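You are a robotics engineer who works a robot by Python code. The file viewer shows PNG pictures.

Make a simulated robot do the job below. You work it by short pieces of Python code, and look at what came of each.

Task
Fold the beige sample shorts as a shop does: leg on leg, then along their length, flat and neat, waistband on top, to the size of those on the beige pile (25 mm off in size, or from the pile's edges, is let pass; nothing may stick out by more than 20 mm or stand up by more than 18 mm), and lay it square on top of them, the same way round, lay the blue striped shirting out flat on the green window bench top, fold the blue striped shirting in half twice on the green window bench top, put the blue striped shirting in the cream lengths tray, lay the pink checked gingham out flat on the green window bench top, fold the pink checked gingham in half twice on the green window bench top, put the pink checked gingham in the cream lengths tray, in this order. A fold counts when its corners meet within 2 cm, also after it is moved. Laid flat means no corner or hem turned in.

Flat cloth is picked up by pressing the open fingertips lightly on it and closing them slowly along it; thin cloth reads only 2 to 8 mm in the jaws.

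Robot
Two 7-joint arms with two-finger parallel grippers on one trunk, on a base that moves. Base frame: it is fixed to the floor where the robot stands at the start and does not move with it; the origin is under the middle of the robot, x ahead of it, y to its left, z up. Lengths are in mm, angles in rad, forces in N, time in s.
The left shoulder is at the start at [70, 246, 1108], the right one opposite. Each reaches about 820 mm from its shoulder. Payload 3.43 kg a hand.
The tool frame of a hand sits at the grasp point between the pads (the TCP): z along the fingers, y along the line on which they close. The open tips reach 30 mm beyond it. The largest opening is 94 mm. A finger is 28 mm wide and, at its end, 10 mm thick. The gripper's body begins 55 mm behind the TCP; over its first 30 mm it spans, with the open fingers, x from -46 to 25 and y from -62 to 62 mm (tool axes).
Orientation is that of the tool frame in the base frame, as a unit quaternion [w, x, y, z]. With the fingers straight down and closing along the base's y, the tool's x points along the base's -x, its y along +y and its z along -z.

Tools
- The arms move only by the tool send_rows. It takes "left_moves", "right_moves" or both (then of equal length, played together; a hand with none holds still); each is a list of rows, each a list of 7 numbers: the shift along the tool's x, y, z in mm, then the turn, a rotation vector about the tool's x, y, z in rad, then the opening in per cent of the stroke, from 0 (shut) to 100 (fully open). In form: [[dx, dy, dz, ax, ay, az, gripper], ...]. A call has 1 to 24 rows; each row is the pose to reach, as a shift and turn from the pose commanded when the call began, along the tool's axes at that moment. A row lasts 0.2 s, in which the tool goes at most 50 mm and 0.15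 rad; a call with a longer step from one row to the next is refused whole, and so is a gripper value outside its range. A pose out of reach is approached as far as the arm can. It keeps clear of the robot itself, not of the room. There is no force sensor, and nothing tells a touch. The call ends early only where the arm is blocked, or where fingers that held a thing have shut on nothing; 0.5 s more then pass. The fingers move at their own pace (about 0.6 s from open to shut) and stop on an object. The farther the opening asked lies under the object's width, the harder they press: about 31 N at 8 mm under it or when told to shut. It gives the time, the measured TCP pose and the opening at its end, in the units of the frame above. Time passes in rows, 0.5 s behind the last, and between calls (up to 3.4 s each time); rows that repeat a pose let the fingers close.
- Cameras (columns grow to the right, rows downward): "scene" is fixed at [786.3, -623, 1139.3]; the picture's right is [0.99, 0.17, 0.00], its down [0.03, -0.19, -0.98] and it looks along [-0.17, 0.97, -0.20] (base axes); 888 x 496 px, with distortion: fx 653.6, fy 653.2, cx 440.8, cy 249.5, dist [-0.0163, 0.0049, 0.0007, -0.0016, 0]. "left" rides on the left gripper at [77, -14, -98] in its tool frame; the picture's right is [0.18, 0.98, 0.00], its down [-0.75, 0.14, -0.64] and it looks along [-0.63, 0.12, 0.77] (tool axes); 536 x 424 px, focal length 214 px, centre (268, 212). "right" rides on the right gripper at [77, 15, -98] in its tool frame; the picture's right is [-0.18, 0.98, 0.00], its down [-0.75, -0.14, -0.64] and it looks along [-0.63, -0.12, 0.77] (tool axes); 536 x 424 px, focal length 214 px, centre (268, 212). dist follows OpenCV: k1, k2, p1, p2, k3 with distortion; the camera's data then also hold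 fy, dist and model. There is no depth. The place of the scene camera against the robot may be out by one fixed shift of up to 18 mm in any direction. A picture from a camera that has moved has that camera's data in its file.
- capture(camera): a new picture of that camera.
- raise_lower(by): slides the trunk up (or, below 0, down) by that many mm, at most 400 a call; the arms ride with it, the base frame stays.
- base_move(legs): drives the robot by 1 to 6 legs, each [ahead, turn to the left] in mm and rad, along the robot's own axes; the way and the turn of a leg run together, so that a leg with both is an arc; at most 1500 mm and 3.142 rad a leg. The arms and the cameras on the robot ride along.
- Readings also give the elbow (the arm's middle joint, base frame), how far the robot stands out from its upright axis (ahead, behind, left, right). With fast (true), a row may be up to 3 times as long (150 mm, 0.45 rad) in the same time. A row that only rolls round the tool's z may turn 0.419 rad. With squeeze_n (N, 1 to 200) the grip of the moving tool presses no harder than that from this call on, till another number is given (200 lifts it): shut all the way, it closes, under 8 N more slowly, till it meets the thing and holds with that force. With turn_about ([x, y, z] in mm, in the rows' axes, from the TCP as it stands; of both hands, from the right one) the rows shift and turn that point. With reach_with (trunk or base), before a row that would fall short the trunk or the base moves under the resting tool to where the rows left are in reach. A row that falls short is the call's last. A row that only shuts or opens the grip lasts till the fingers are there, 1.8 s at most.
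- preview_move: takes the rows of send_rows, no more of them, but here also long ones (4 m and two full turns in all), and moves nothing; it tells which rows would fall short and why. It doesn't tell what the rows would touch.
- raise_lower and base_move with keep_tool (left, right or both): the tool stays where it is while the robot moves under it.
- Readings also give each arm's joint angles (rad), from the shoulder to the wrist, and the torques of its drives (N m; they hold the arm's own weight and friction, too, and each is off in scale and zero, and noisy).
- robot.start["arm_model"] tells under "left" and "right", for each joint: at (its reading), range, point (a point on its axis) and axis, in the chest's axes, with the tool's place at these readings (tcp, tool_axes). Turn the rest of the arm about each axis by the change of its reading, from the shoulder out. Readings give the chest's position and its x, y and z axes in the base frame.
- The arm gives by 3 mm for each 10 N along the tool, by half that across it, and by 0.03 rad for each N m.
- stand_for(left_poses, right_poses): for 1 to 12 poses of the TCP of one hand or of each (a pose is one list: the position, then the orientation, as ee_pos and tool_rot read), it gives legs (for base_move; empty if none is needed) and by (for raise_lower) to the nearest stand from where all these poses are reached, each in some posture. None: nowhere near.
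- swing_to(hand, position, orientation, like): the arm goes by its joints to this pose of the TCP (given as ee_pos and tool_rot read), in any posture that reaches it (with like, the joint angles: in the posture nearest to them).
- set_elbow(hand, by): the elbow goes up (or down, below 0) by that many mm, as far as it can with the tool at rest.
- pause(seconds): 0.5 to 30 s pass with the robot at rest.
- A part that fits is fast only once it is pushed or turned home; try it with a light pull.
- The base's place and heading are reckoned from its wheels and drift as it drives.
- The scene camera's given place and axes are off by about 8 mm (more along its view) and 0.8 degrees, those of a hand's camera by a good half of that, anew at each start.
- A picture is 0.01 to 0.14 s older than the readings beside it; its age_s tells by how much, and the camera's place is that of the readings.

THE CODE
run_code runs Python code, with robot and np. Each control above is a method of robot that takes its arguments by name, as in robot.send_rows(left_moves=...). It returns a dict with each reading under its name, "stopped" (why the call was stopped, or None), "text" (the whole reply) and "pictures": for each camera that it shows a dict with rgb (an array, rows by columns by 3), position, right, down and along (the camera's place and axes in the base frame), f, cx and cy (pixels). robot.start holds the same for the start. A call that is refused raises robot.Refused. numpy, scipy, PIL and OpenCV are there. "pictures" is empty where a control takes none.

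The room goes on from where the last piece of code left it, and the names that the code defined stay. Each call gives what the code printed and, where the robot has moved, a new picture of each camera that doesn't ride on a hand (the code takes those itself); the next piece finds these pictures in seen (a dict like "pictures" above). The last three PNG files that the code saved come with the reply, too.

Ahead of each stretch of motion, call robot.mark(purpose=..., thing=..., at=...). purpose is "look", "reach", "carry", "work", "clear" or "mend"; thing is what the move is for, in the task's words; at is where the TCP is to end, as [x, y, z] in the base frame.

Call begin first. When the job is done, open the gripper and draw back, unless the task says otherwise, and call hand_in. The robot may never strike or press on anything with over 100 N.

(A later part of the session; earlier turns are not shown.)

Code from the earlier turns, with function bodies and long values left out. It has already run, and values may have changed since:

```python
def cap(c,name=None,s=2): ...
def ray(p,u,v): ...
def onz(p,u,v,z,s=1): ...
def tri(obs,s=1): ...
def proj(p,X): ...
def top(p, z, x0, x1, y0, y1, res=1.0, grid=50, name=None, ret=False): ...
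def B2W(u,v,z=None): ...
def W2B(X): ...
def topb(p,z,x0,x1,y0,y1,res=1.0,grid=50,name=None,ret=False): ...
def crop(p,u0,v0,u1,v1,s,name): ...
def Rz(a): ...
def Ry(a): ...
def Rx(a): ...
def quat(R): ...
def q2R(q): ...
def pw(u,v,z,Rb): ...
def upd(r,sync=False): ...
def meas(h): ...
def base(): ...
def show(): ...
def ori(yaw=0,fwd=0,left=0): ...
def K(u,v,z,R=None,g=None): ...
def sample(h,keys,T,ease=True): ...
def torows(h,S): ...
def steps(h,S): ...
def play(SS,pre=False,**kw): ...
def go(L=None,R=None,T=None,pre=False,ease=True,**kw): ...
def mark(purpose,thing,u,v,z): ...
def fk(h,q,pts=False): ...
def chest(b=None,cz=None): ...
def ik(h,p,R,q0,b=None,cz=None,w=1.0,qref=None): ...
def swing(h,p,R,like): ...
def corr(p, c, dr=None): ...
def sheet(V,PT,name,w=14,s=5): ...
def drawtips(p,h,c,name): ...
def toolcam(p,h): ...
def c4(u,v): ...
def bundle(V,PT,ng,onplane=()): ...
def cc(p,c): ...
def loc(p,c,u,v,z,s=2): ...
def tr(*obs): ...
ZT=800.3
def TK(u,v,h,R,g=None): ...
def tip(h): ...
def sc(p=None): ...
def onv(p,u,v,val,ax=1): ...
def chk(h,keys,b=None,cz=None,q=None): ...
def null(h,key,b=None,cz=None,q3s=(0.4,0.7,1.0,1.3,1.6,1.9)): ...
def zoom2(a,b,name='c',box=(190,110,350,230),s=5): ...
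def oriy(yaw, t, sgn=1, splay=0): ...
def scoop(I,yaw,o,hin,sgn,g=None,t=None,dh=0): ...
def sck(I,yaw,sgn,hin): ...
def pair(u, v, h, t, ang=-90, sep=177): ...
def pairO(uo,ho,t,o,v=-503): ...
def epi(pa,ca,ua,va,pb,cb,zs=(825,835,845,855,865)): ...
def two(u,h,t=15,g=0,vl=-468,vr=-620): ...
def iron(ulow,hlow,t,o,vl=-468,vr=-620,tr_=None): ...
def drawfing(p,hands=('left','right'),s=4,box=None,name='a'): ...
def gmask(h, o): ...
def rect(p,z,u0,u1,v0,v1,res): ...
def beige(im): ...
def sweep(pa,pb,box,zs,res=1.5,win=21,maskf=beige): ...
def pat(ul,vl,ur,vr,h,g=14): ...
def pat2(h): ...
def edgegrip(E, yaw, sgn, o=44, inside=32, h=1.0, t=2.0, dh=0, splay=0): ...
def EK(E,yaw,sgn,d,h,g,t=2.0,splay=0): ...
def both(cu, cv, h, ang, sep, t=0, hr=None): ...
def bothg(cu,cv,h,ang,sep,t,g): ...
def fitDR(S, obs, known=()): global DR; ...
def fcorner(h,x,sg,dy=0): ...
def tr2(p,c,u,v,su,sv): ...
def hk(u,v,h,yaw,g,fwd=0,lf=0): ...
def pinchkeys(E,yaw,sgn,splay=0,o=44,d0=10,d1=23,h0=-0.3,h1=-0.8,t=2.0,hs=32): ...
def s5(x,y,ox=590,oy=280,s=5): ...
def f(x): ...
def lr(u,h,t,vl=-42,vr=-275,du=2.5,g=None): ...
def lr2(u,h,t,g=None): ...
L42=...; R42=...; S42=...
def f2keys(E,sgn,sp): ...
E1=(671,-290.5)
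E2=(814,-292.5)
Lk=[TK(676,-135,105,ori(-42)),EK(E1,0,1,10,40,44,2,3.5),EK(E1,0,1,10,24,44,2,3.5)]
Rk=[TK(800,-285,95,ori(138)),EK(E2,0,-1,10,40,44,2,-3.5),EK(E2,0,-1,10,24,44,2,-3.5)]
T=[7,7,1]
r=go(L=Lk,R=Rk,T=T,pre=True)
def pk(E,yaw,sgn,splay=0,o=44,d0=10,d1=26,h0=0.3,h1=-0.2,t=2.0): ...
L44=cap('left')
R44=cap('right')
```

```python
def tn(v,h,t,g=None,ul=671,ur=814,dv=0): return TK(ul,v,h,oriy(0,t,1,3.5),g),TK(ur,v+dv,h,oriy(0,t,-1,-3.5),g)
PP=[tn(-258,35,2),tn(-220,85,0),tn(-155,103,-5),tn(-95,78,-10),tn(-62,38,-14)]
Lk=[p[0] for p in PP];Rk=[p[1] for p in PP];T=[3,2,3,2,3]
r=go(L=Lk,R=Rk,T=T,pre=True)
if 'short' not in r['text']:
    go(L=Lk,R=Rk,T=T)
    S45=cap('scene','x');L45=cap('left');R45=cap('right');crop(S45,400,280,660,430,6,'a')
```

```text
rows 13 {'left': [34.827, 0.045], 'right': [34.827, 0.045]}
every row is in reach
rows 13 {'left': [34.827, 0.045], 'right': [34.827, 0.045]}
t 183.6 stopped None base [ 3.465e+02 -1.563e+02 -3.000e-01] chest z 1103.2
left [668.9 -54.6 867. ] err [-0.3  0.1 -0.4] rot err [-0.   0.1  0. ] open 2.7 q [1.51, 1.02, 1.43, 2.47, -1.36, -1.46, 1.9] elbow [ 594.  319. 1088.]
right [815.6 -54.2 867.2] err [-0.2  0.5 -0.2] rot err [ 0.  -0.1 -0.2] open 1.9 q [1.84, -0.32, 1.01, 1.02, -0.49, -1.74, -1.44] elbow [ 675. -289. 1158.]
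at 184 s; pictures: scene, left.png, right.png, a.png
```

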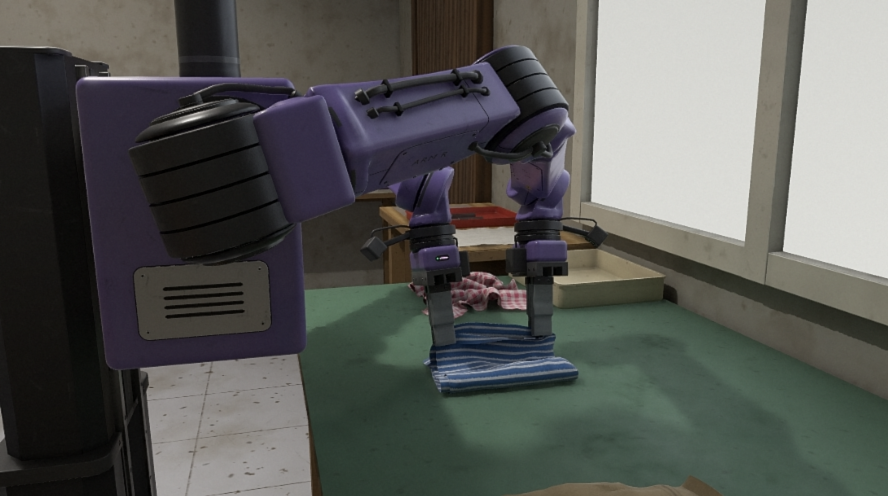

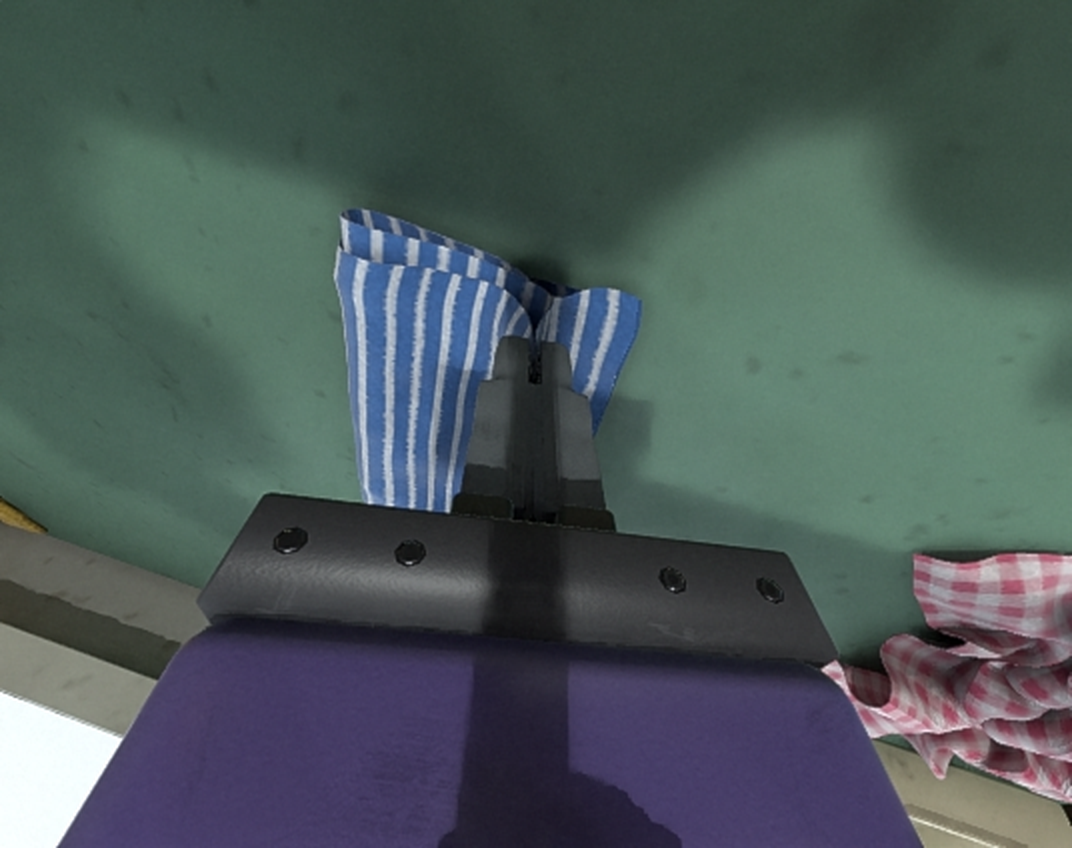

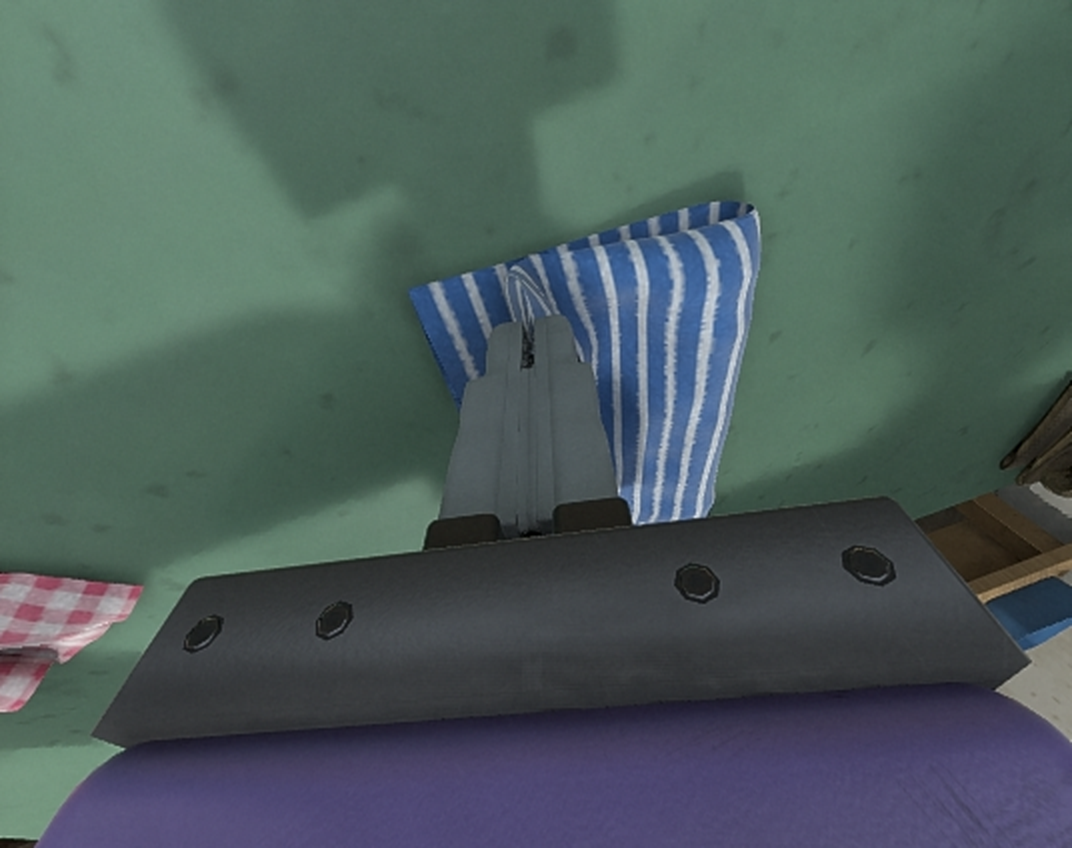

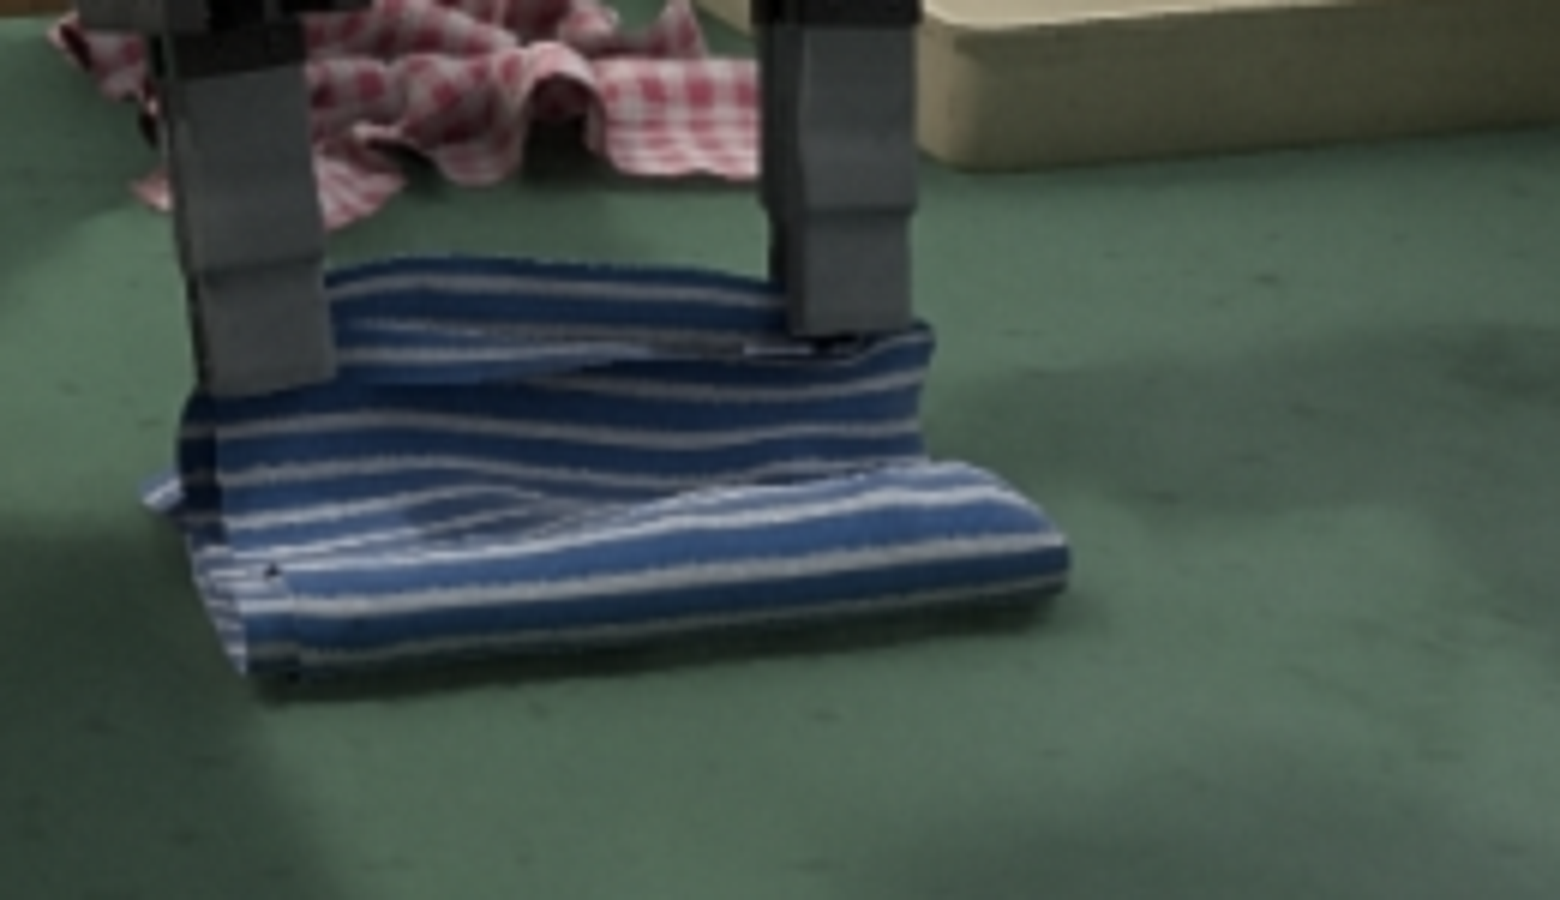

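```python
show()
L46=cap('left','L46'); R46=cap('right','R46'); S46=cap('scene','S46')
```

```text
t 183.6 stopped None base [ 3.465e+02 -1.563e+02 -3.000e-01] chest z 1103.2
left [668.9 -54.6 867. ] err [-0.3  0.1 -0.4] rot err [-0.   0.1  0. ] open 2.7 q [1.51, 1.02, 1.43, 2.47, -1.36, -1.46, 1.9] elbow [ 594.  319. 1088.]
right [815.6 -54.2 867.2] err [-0.2  0.5 -0.2] rot err [ 0.  -0.1 -0.2] open 1.9 q [1.84, -0.32, 1.01, 1.02, -0.49, -1.74, -1.44] elbow [ 675. -289. 1158.]
at 184 s; pictures: L46.png, R46.png, S46.png
```

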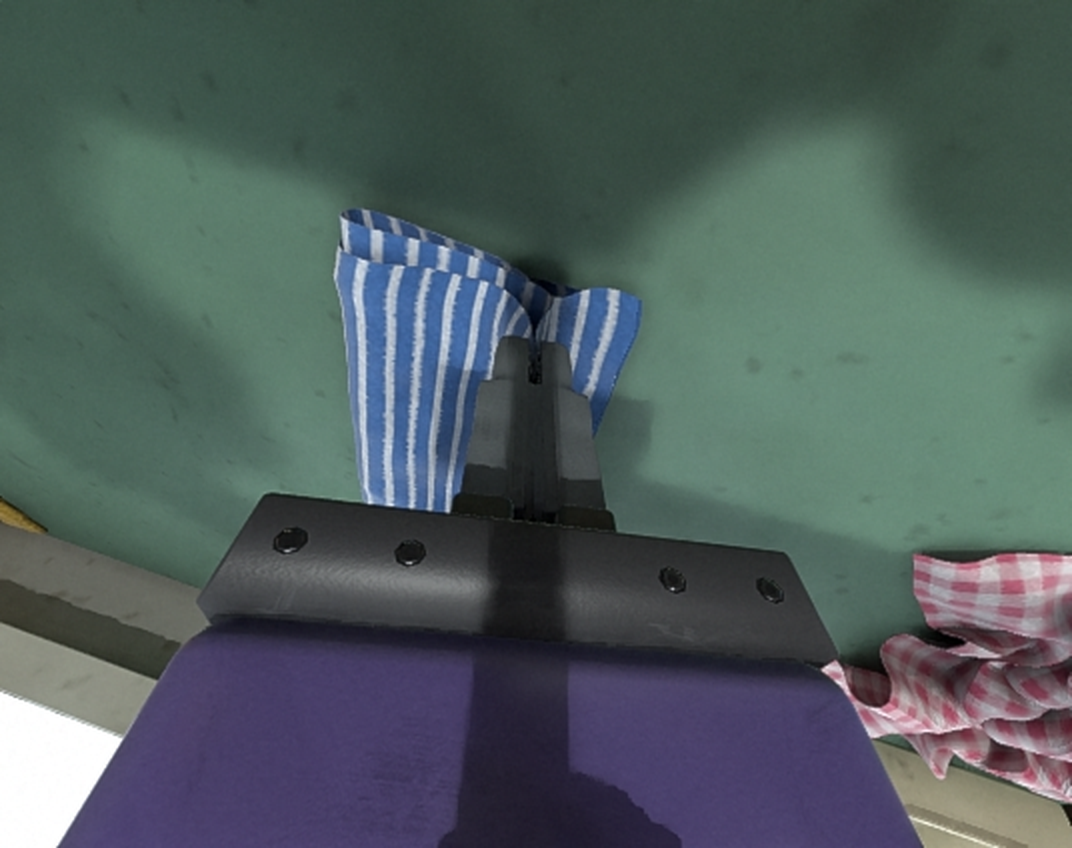

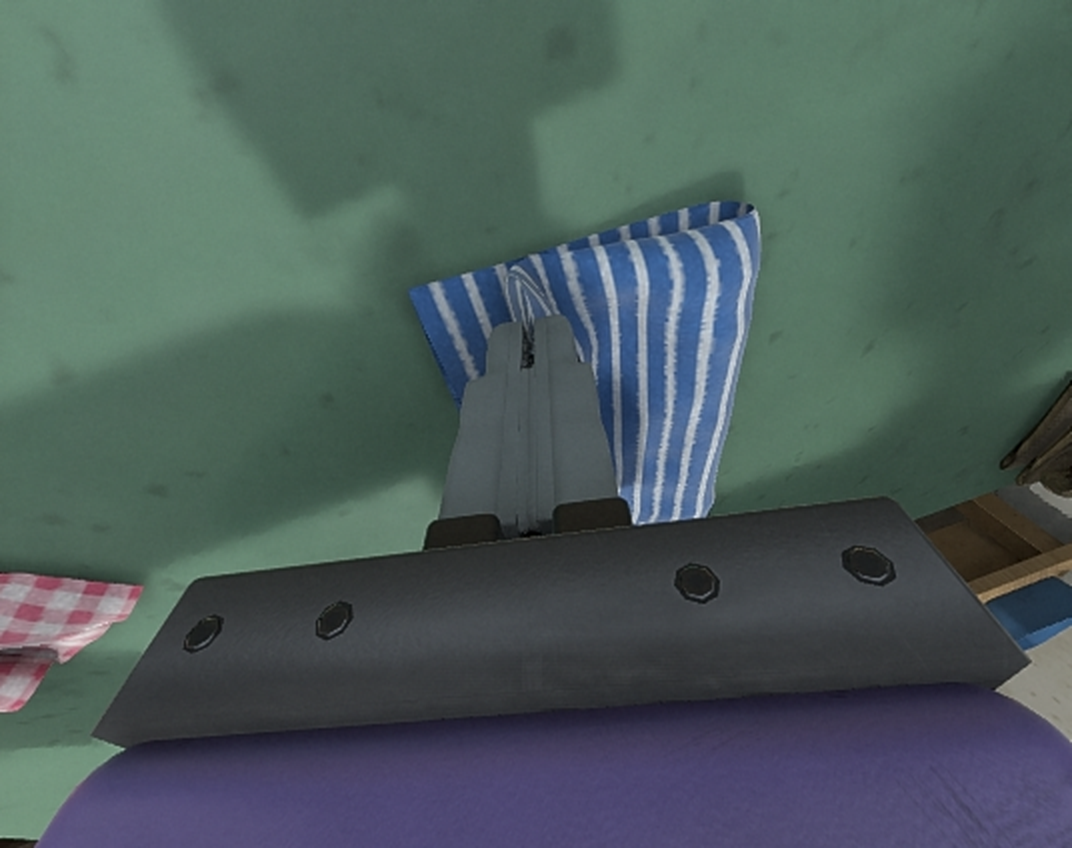

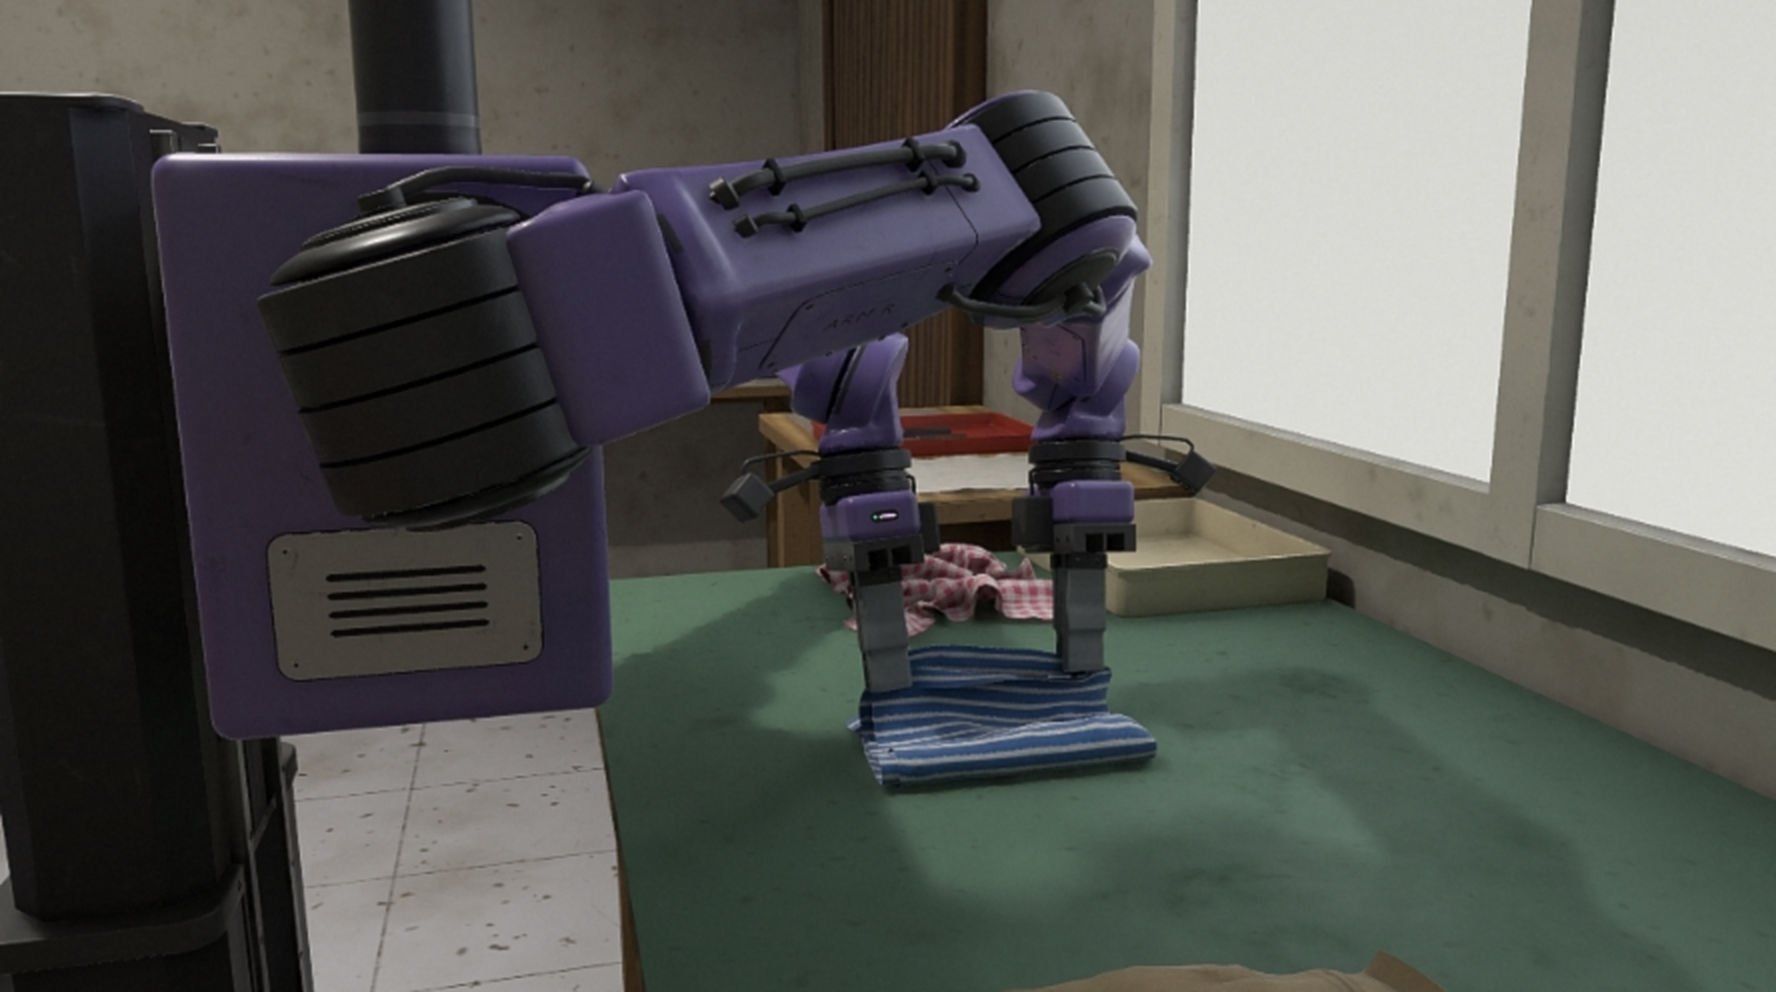

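```python
print('near-left',loc(L46,'left',641,298,ZT+4), 'fold near',loc(L46,'left',343,212,ZT+8),loc(L46,'left',338,250,ZT+18))
print('far-left',loc(R46,'right',411,289,ZT+4),'fold far',loc(R46,'right',758,210,ZT+10))
crop(L46,330,190,680,450,3,'a');crop(R46,390,180,790,450,3,'b')
k=[tn(-52,22,-11,dv=5),tn(-46,9,-9,dv=8)]
r=go([a for a,b in k],[b for a,b in k],[2,2],pre=True);print(r['text'][:300])
```

```text
near-left [646.6 -31.8 804.3] fold near [ 645.7 -150.9  808.3] [ 656.4 -148.1  818.3]
far-left [832.1 -28.4 804.3] fold far [ 826.7 -153.3  810.3]
rows 4 {'left': [9.491, 0.027], 'right': [10.933, 0.027]}
every row is in reach
every row is in reach
at 184 s; pictures: scene, a.png, b.png
```

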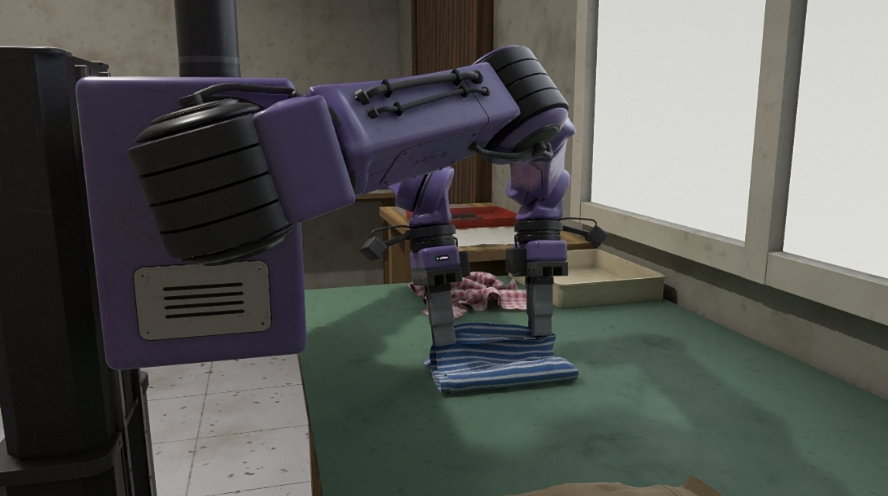

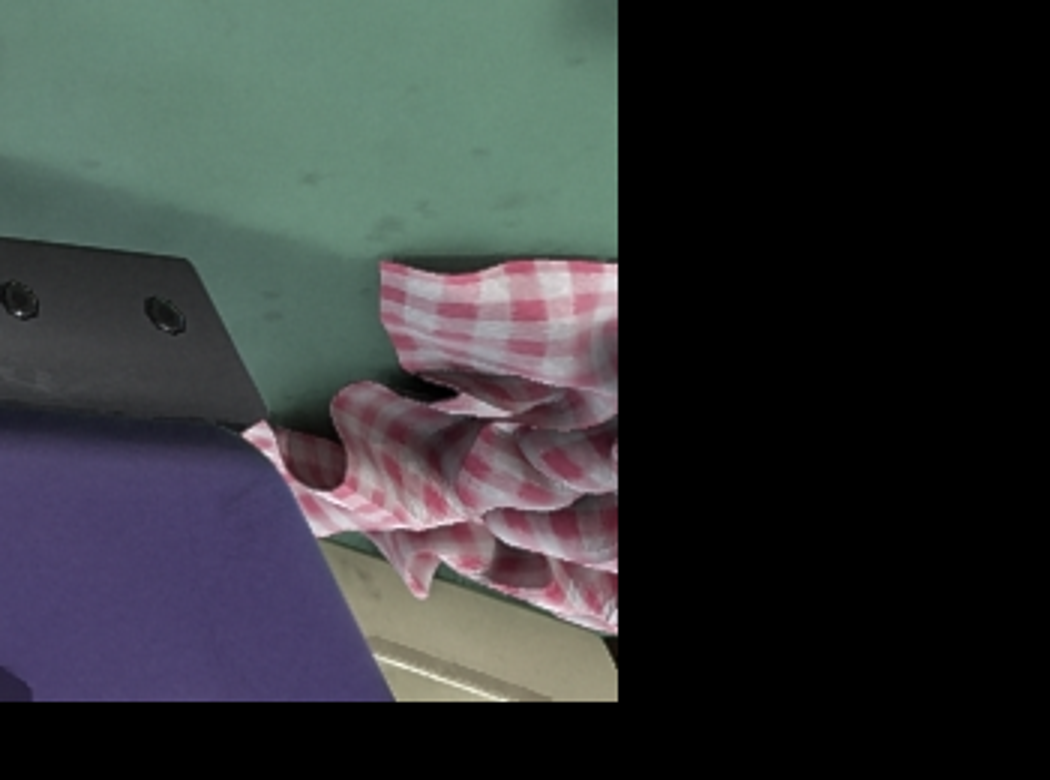

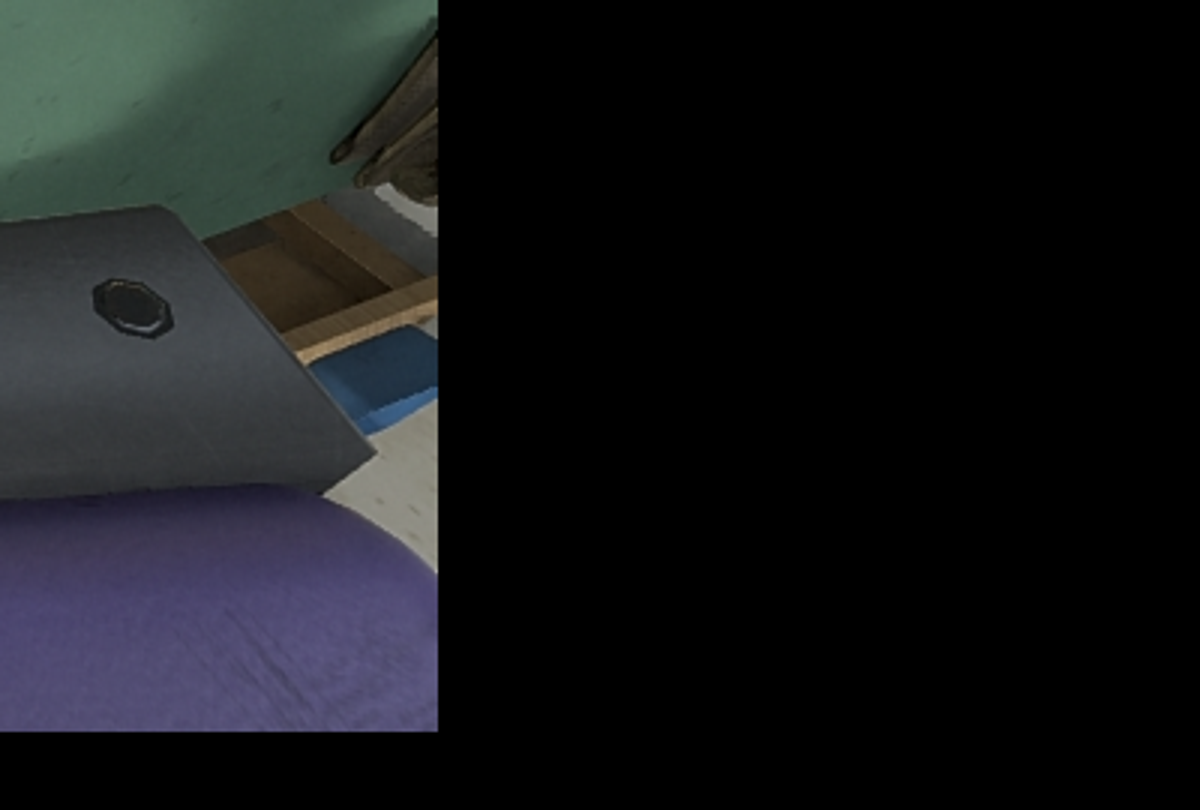

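```python
k=[tn(-56,22,-12,dv=5,ul=670),tn(-52,9,-10,dv=9,ul=669)]
mark('work','blue striped shirting',669,-52,ZT+39)
r=go([a for a,b in k],[b for a,b in k],[2,2]);show()
L47=cap('left','L47'); R47=cap('right','R47'); S47=cap('scene','S47')
crop(L47,150,90,350,240,5,'a');crop(R47,180,80,400,240,5,'b');crop(S47,400,290,610,410,5,'c')
```

```text
rows 4 {'left': [8.868, 0.02], 'right': [9.972, 0.02]}
t 185.1 stopped None base [ 3.465e+02 -1.563e+02 -3.000e-01] chest z 1102.4
left [667.3 -46.2 839.2] err [0.2 0.6 0.4] rot err [-0.1 -0.2  0.1] open 2.7 q [1.45, 0.99, 1.39, 2.45, -1.44, -1.5, 1.94] elbow [ 597.  314. 1076.]
right [815.4 -37.5 838.6] err [-0.4  0.3 -0.2] rot err [-0.1 -0.3 -0.2] open 1.9 q [1.75, -0.34, 1.03, 0.97, -0.58, -1.65, -1.47] elbow [ 677. -285. 1135.]
t 185.1 stopped None base [ 3.465e+02 -1.563e+02 -3.000e-01] chest z 1102.4
left [667.3 -46.2 839.2] err [0.2 0.6 0.4] rot err [-0.1 -0.2  0.1] open 2.7 q [1.45, 0.99, 1.39, 2.45, -1.44, -1.5, 1.94] elbow [ 597.  314. 1076.]
right [815.4 -37.5 838.6] err [-0.4  0.3 -0.2] rot err [-0.1 -0.3 -0.2] open 1.9 q [1.75, -0.34, 1.03, 0.97, -0.58, -1.65, -1.47] elbow [ 677. -285. 1135.]
at 185 s; pictures: scene, a.png, b.png, c.png
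```

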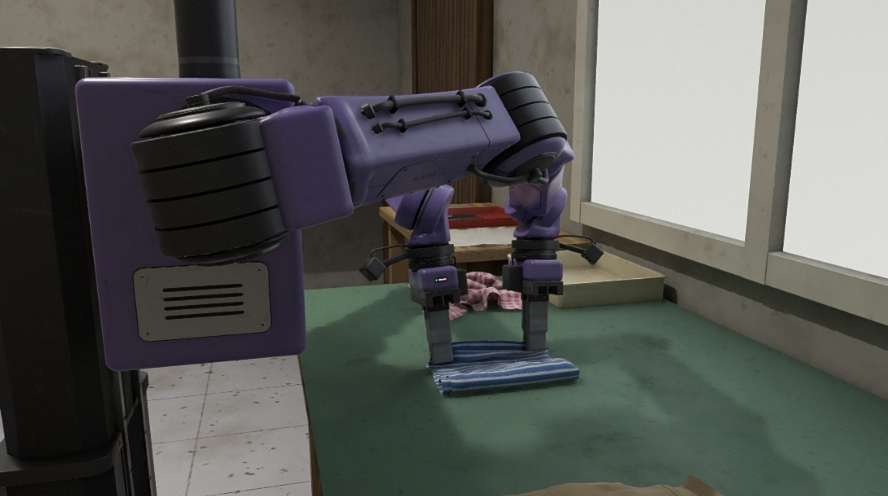

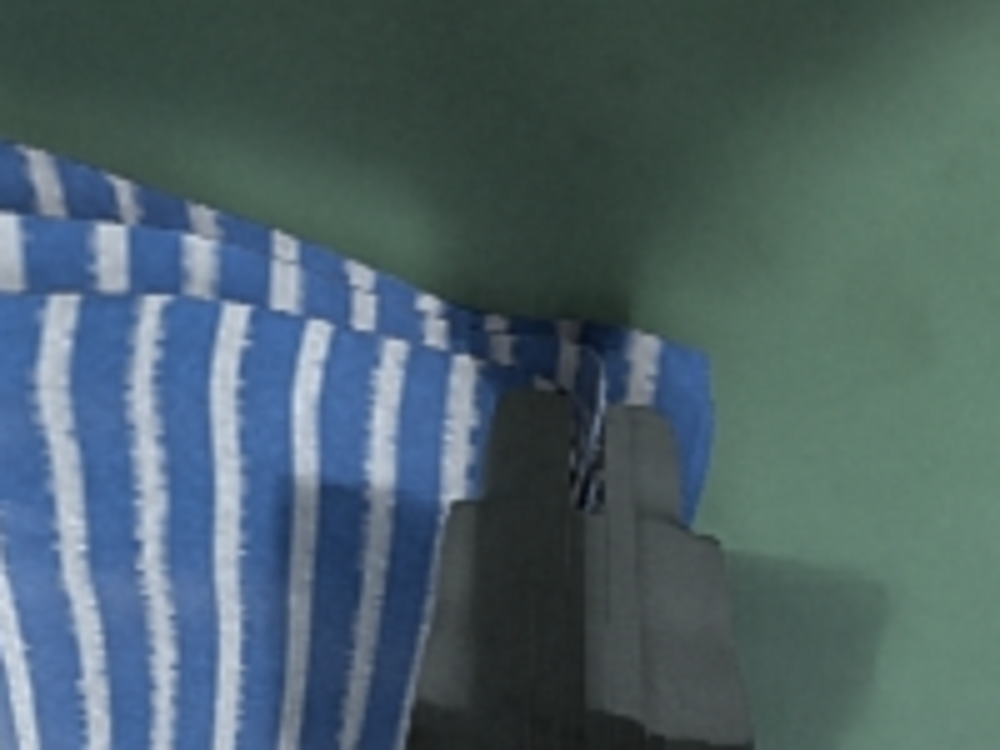

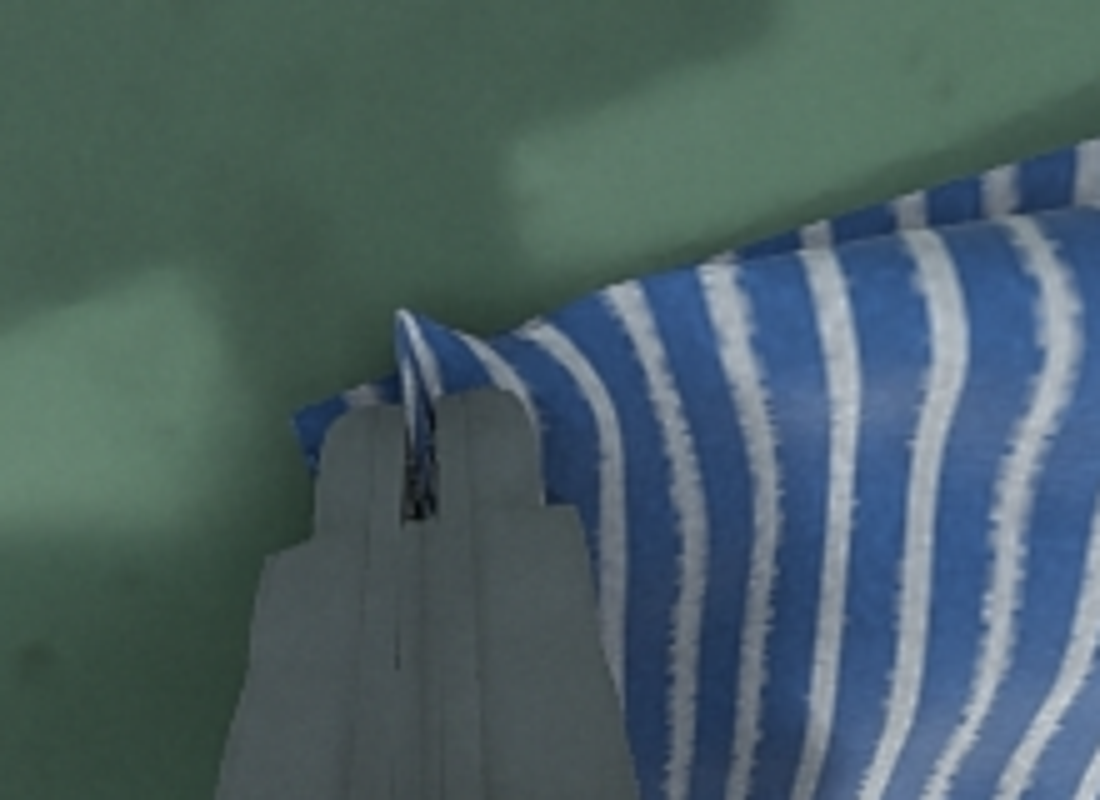

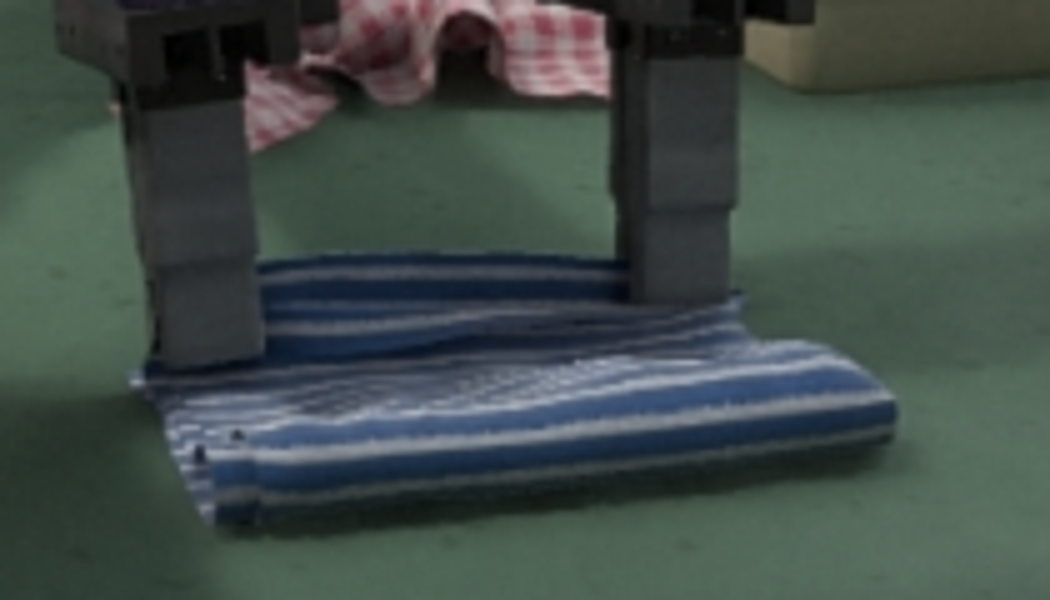

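```python
k=[tn(-45,9,-7,g=20,dv=9,ul=669),tn(-28,9,-3,g=36,dv=9,ul=669),tn(-12,11,0,g=40,dv=4,ul=669)]
Lk=[a for a,b in k]+[TK(665,5,45,oriy(0,0,1,3.5),44),TK(660,10,110,oriy(0,0,1,0),50)]
Rk=[b for a,b in k]+[TK(825,-20,48,oriy(0,0,-1,-3.5),44),TK(850,-80,110,oriy(0,0,-1,0),50)]
T=[2,2,2,2,3]
r=go(Lk,Rk,T,pre=True);print(r['text'][:400])
```

```text
rows 11 {'left': [25.27, 0.035], 'right': [35.722, 0.035]}
every row is in reach
every row is in reach
at 185 s; pictures: scene
```

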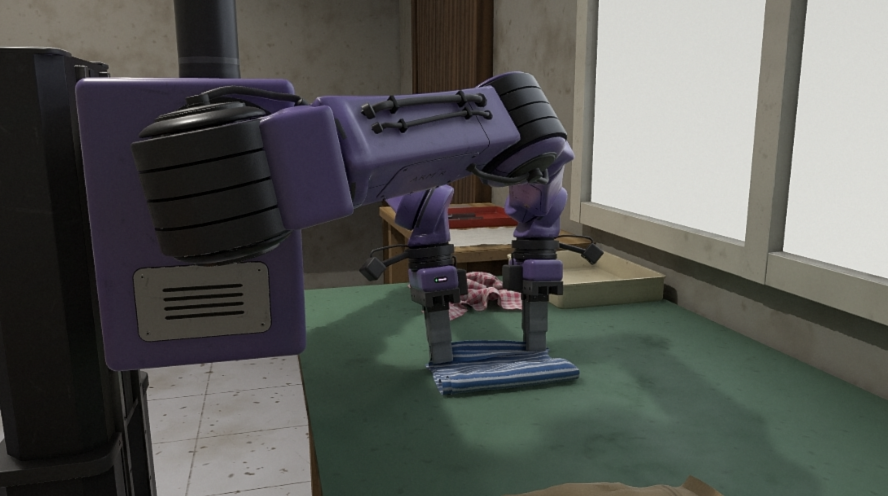

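```python
mark('clear','blue striped shirting',660,10,ZT+140)
r=go(Lk,Rk,T)
L48=cap('left','L48'); R48=cap('right','R48'); S48=cap('scene','S48')
crop(S48,400,290,610,410,5,'c')
```

```text
rows 11 {'left': [25.27, 0.035], 'right': [35.722, 0.035]}
t 188.3 stopped None base [ 3.465e+02 -1.563e+02 -3.000e-01] chest z 1103.6
left [660.3   9.8 940.8] err [ 0.3 -0.2  0.5] rot err [ 0.   0.1 -0.1] open 50.8 q [1.8, 1.1, 1.45, 2.49, -0.84, -1.87, 1.98] elbow [ 570.  333. 1137.]
right [850.  -80.2 940.8] err [ 0.  -0.2  0.5] rot err [-0.1 -0.1 -0.2] open 51.0 q [1.95, -0.04, 1.15, 1.23, -0.59, -1.58, -1.54] elbow [ 686. -364. 1199.]
at 188 s; pictures: scene, R48.png, S48.png, c.png
```

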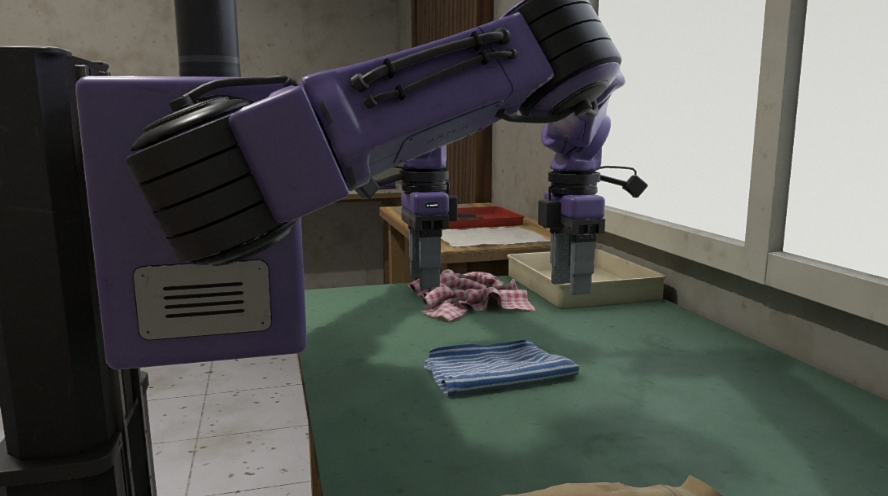

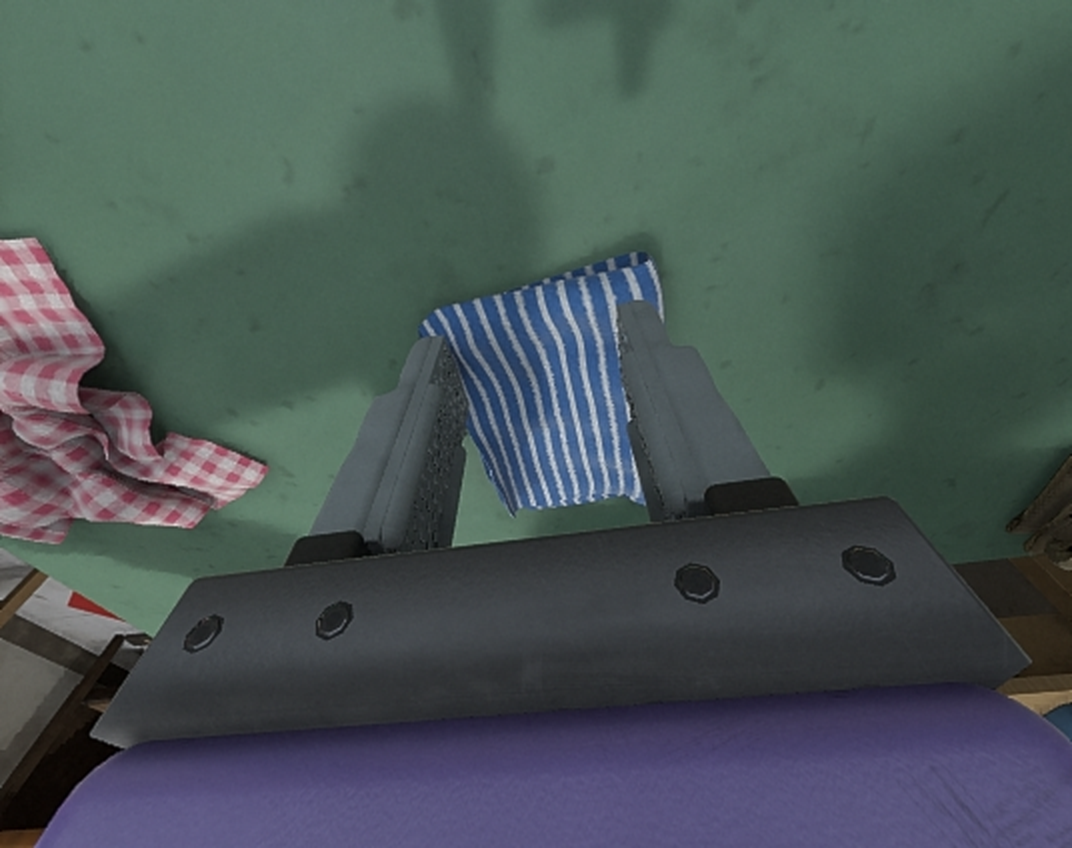

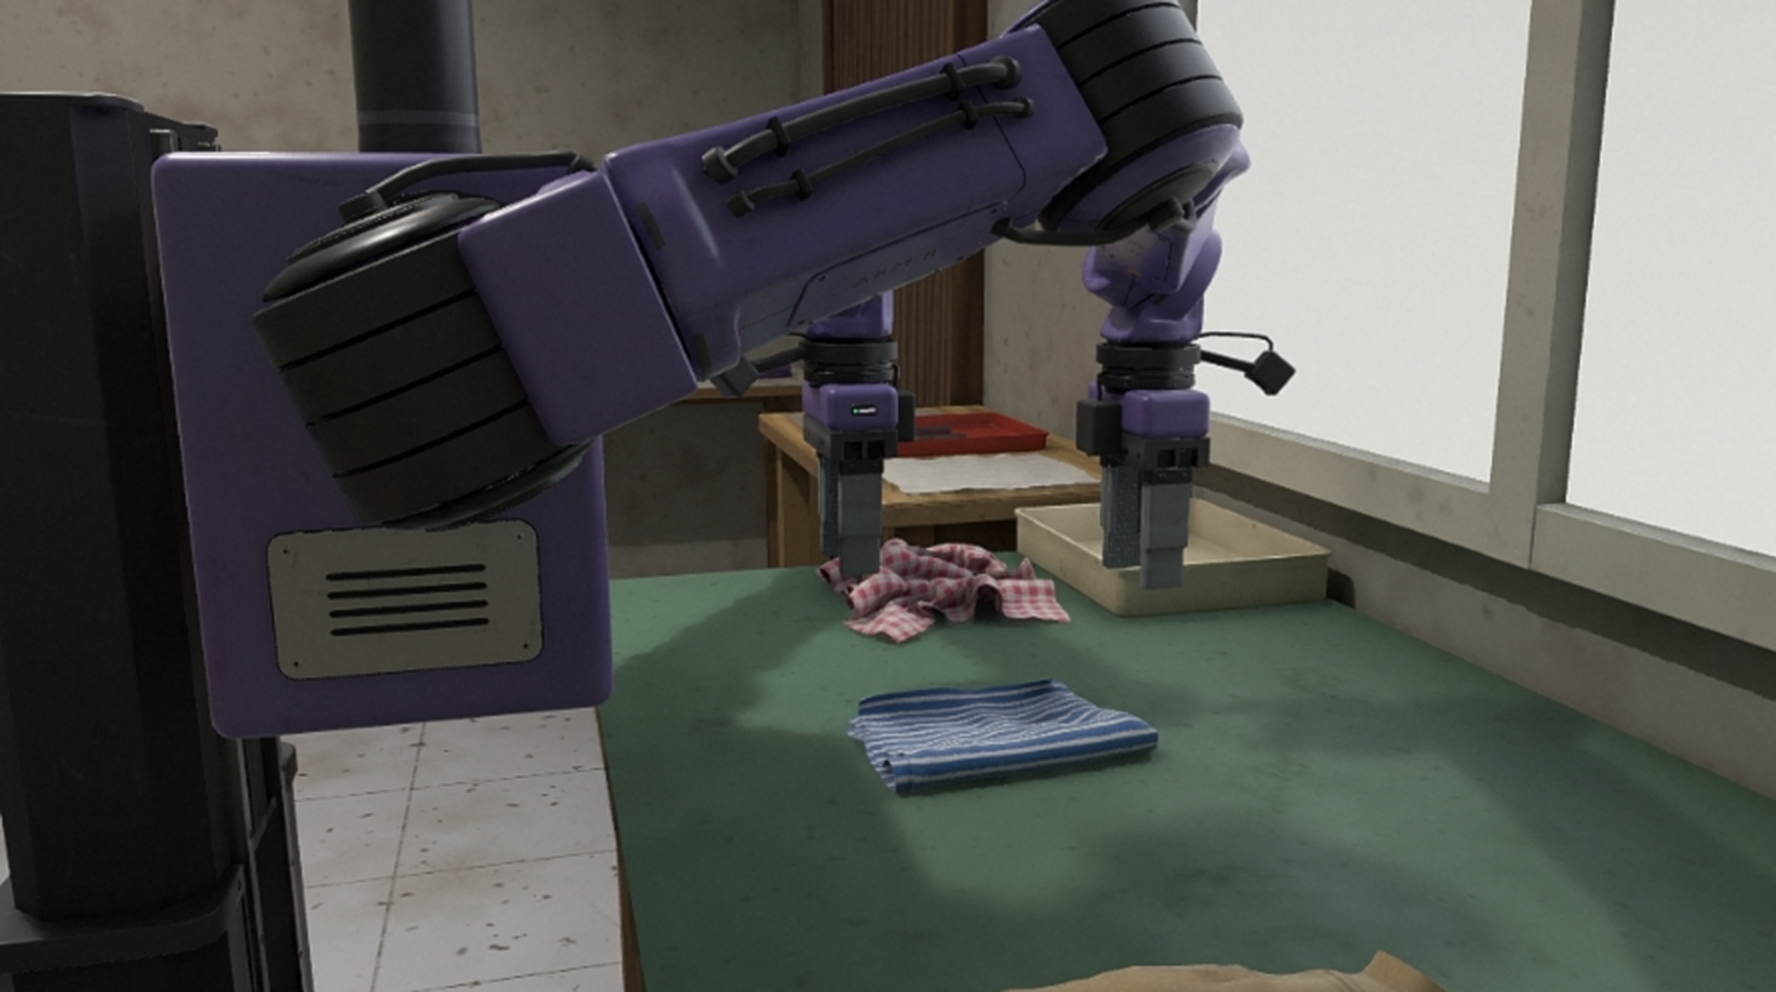

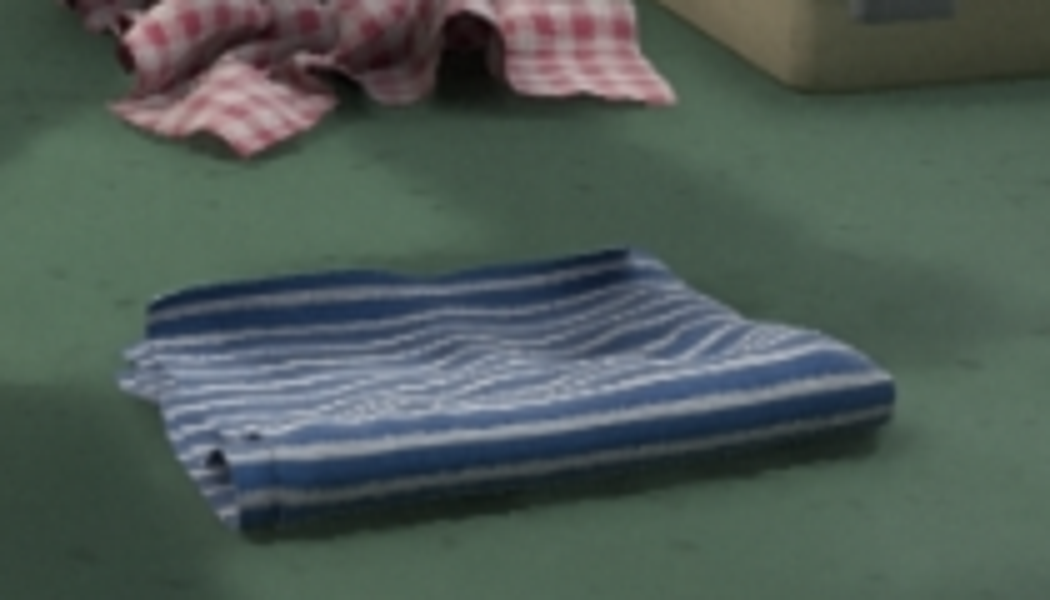

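```python
show()
L48=cap('left','L48')
crop(L48,150,120,330,280,6,'a');crop(R48,190,110,350,270,6,'b')
```

```text
t 188.3 stopped None base [ 3.465e+02 -1.563e+02 -3.000e-01] chest z 1103.6
left [660.3   9.8 940.8] err [ 0.3 -0.2  0.5] rot err [ 0.   0.1 -0.1] open 50.8 q [1.8, 1.1, 1.45, 2.49, -0.84, -1.87, 1.98] elbow [ 570.  333. 1137.]
right [850.  -80.2 940.8] err [ 0.  -0.2  0.5] rot err [-0.1 -0.1 -0.2] open 51.0 q [1.95, -0.04, 1.15, 1.23, -0.59, -1.58, -1.54] elbow [ 686. -364. 1199.]
at 188 s; pictures: L48.png, a.png, b.png
```

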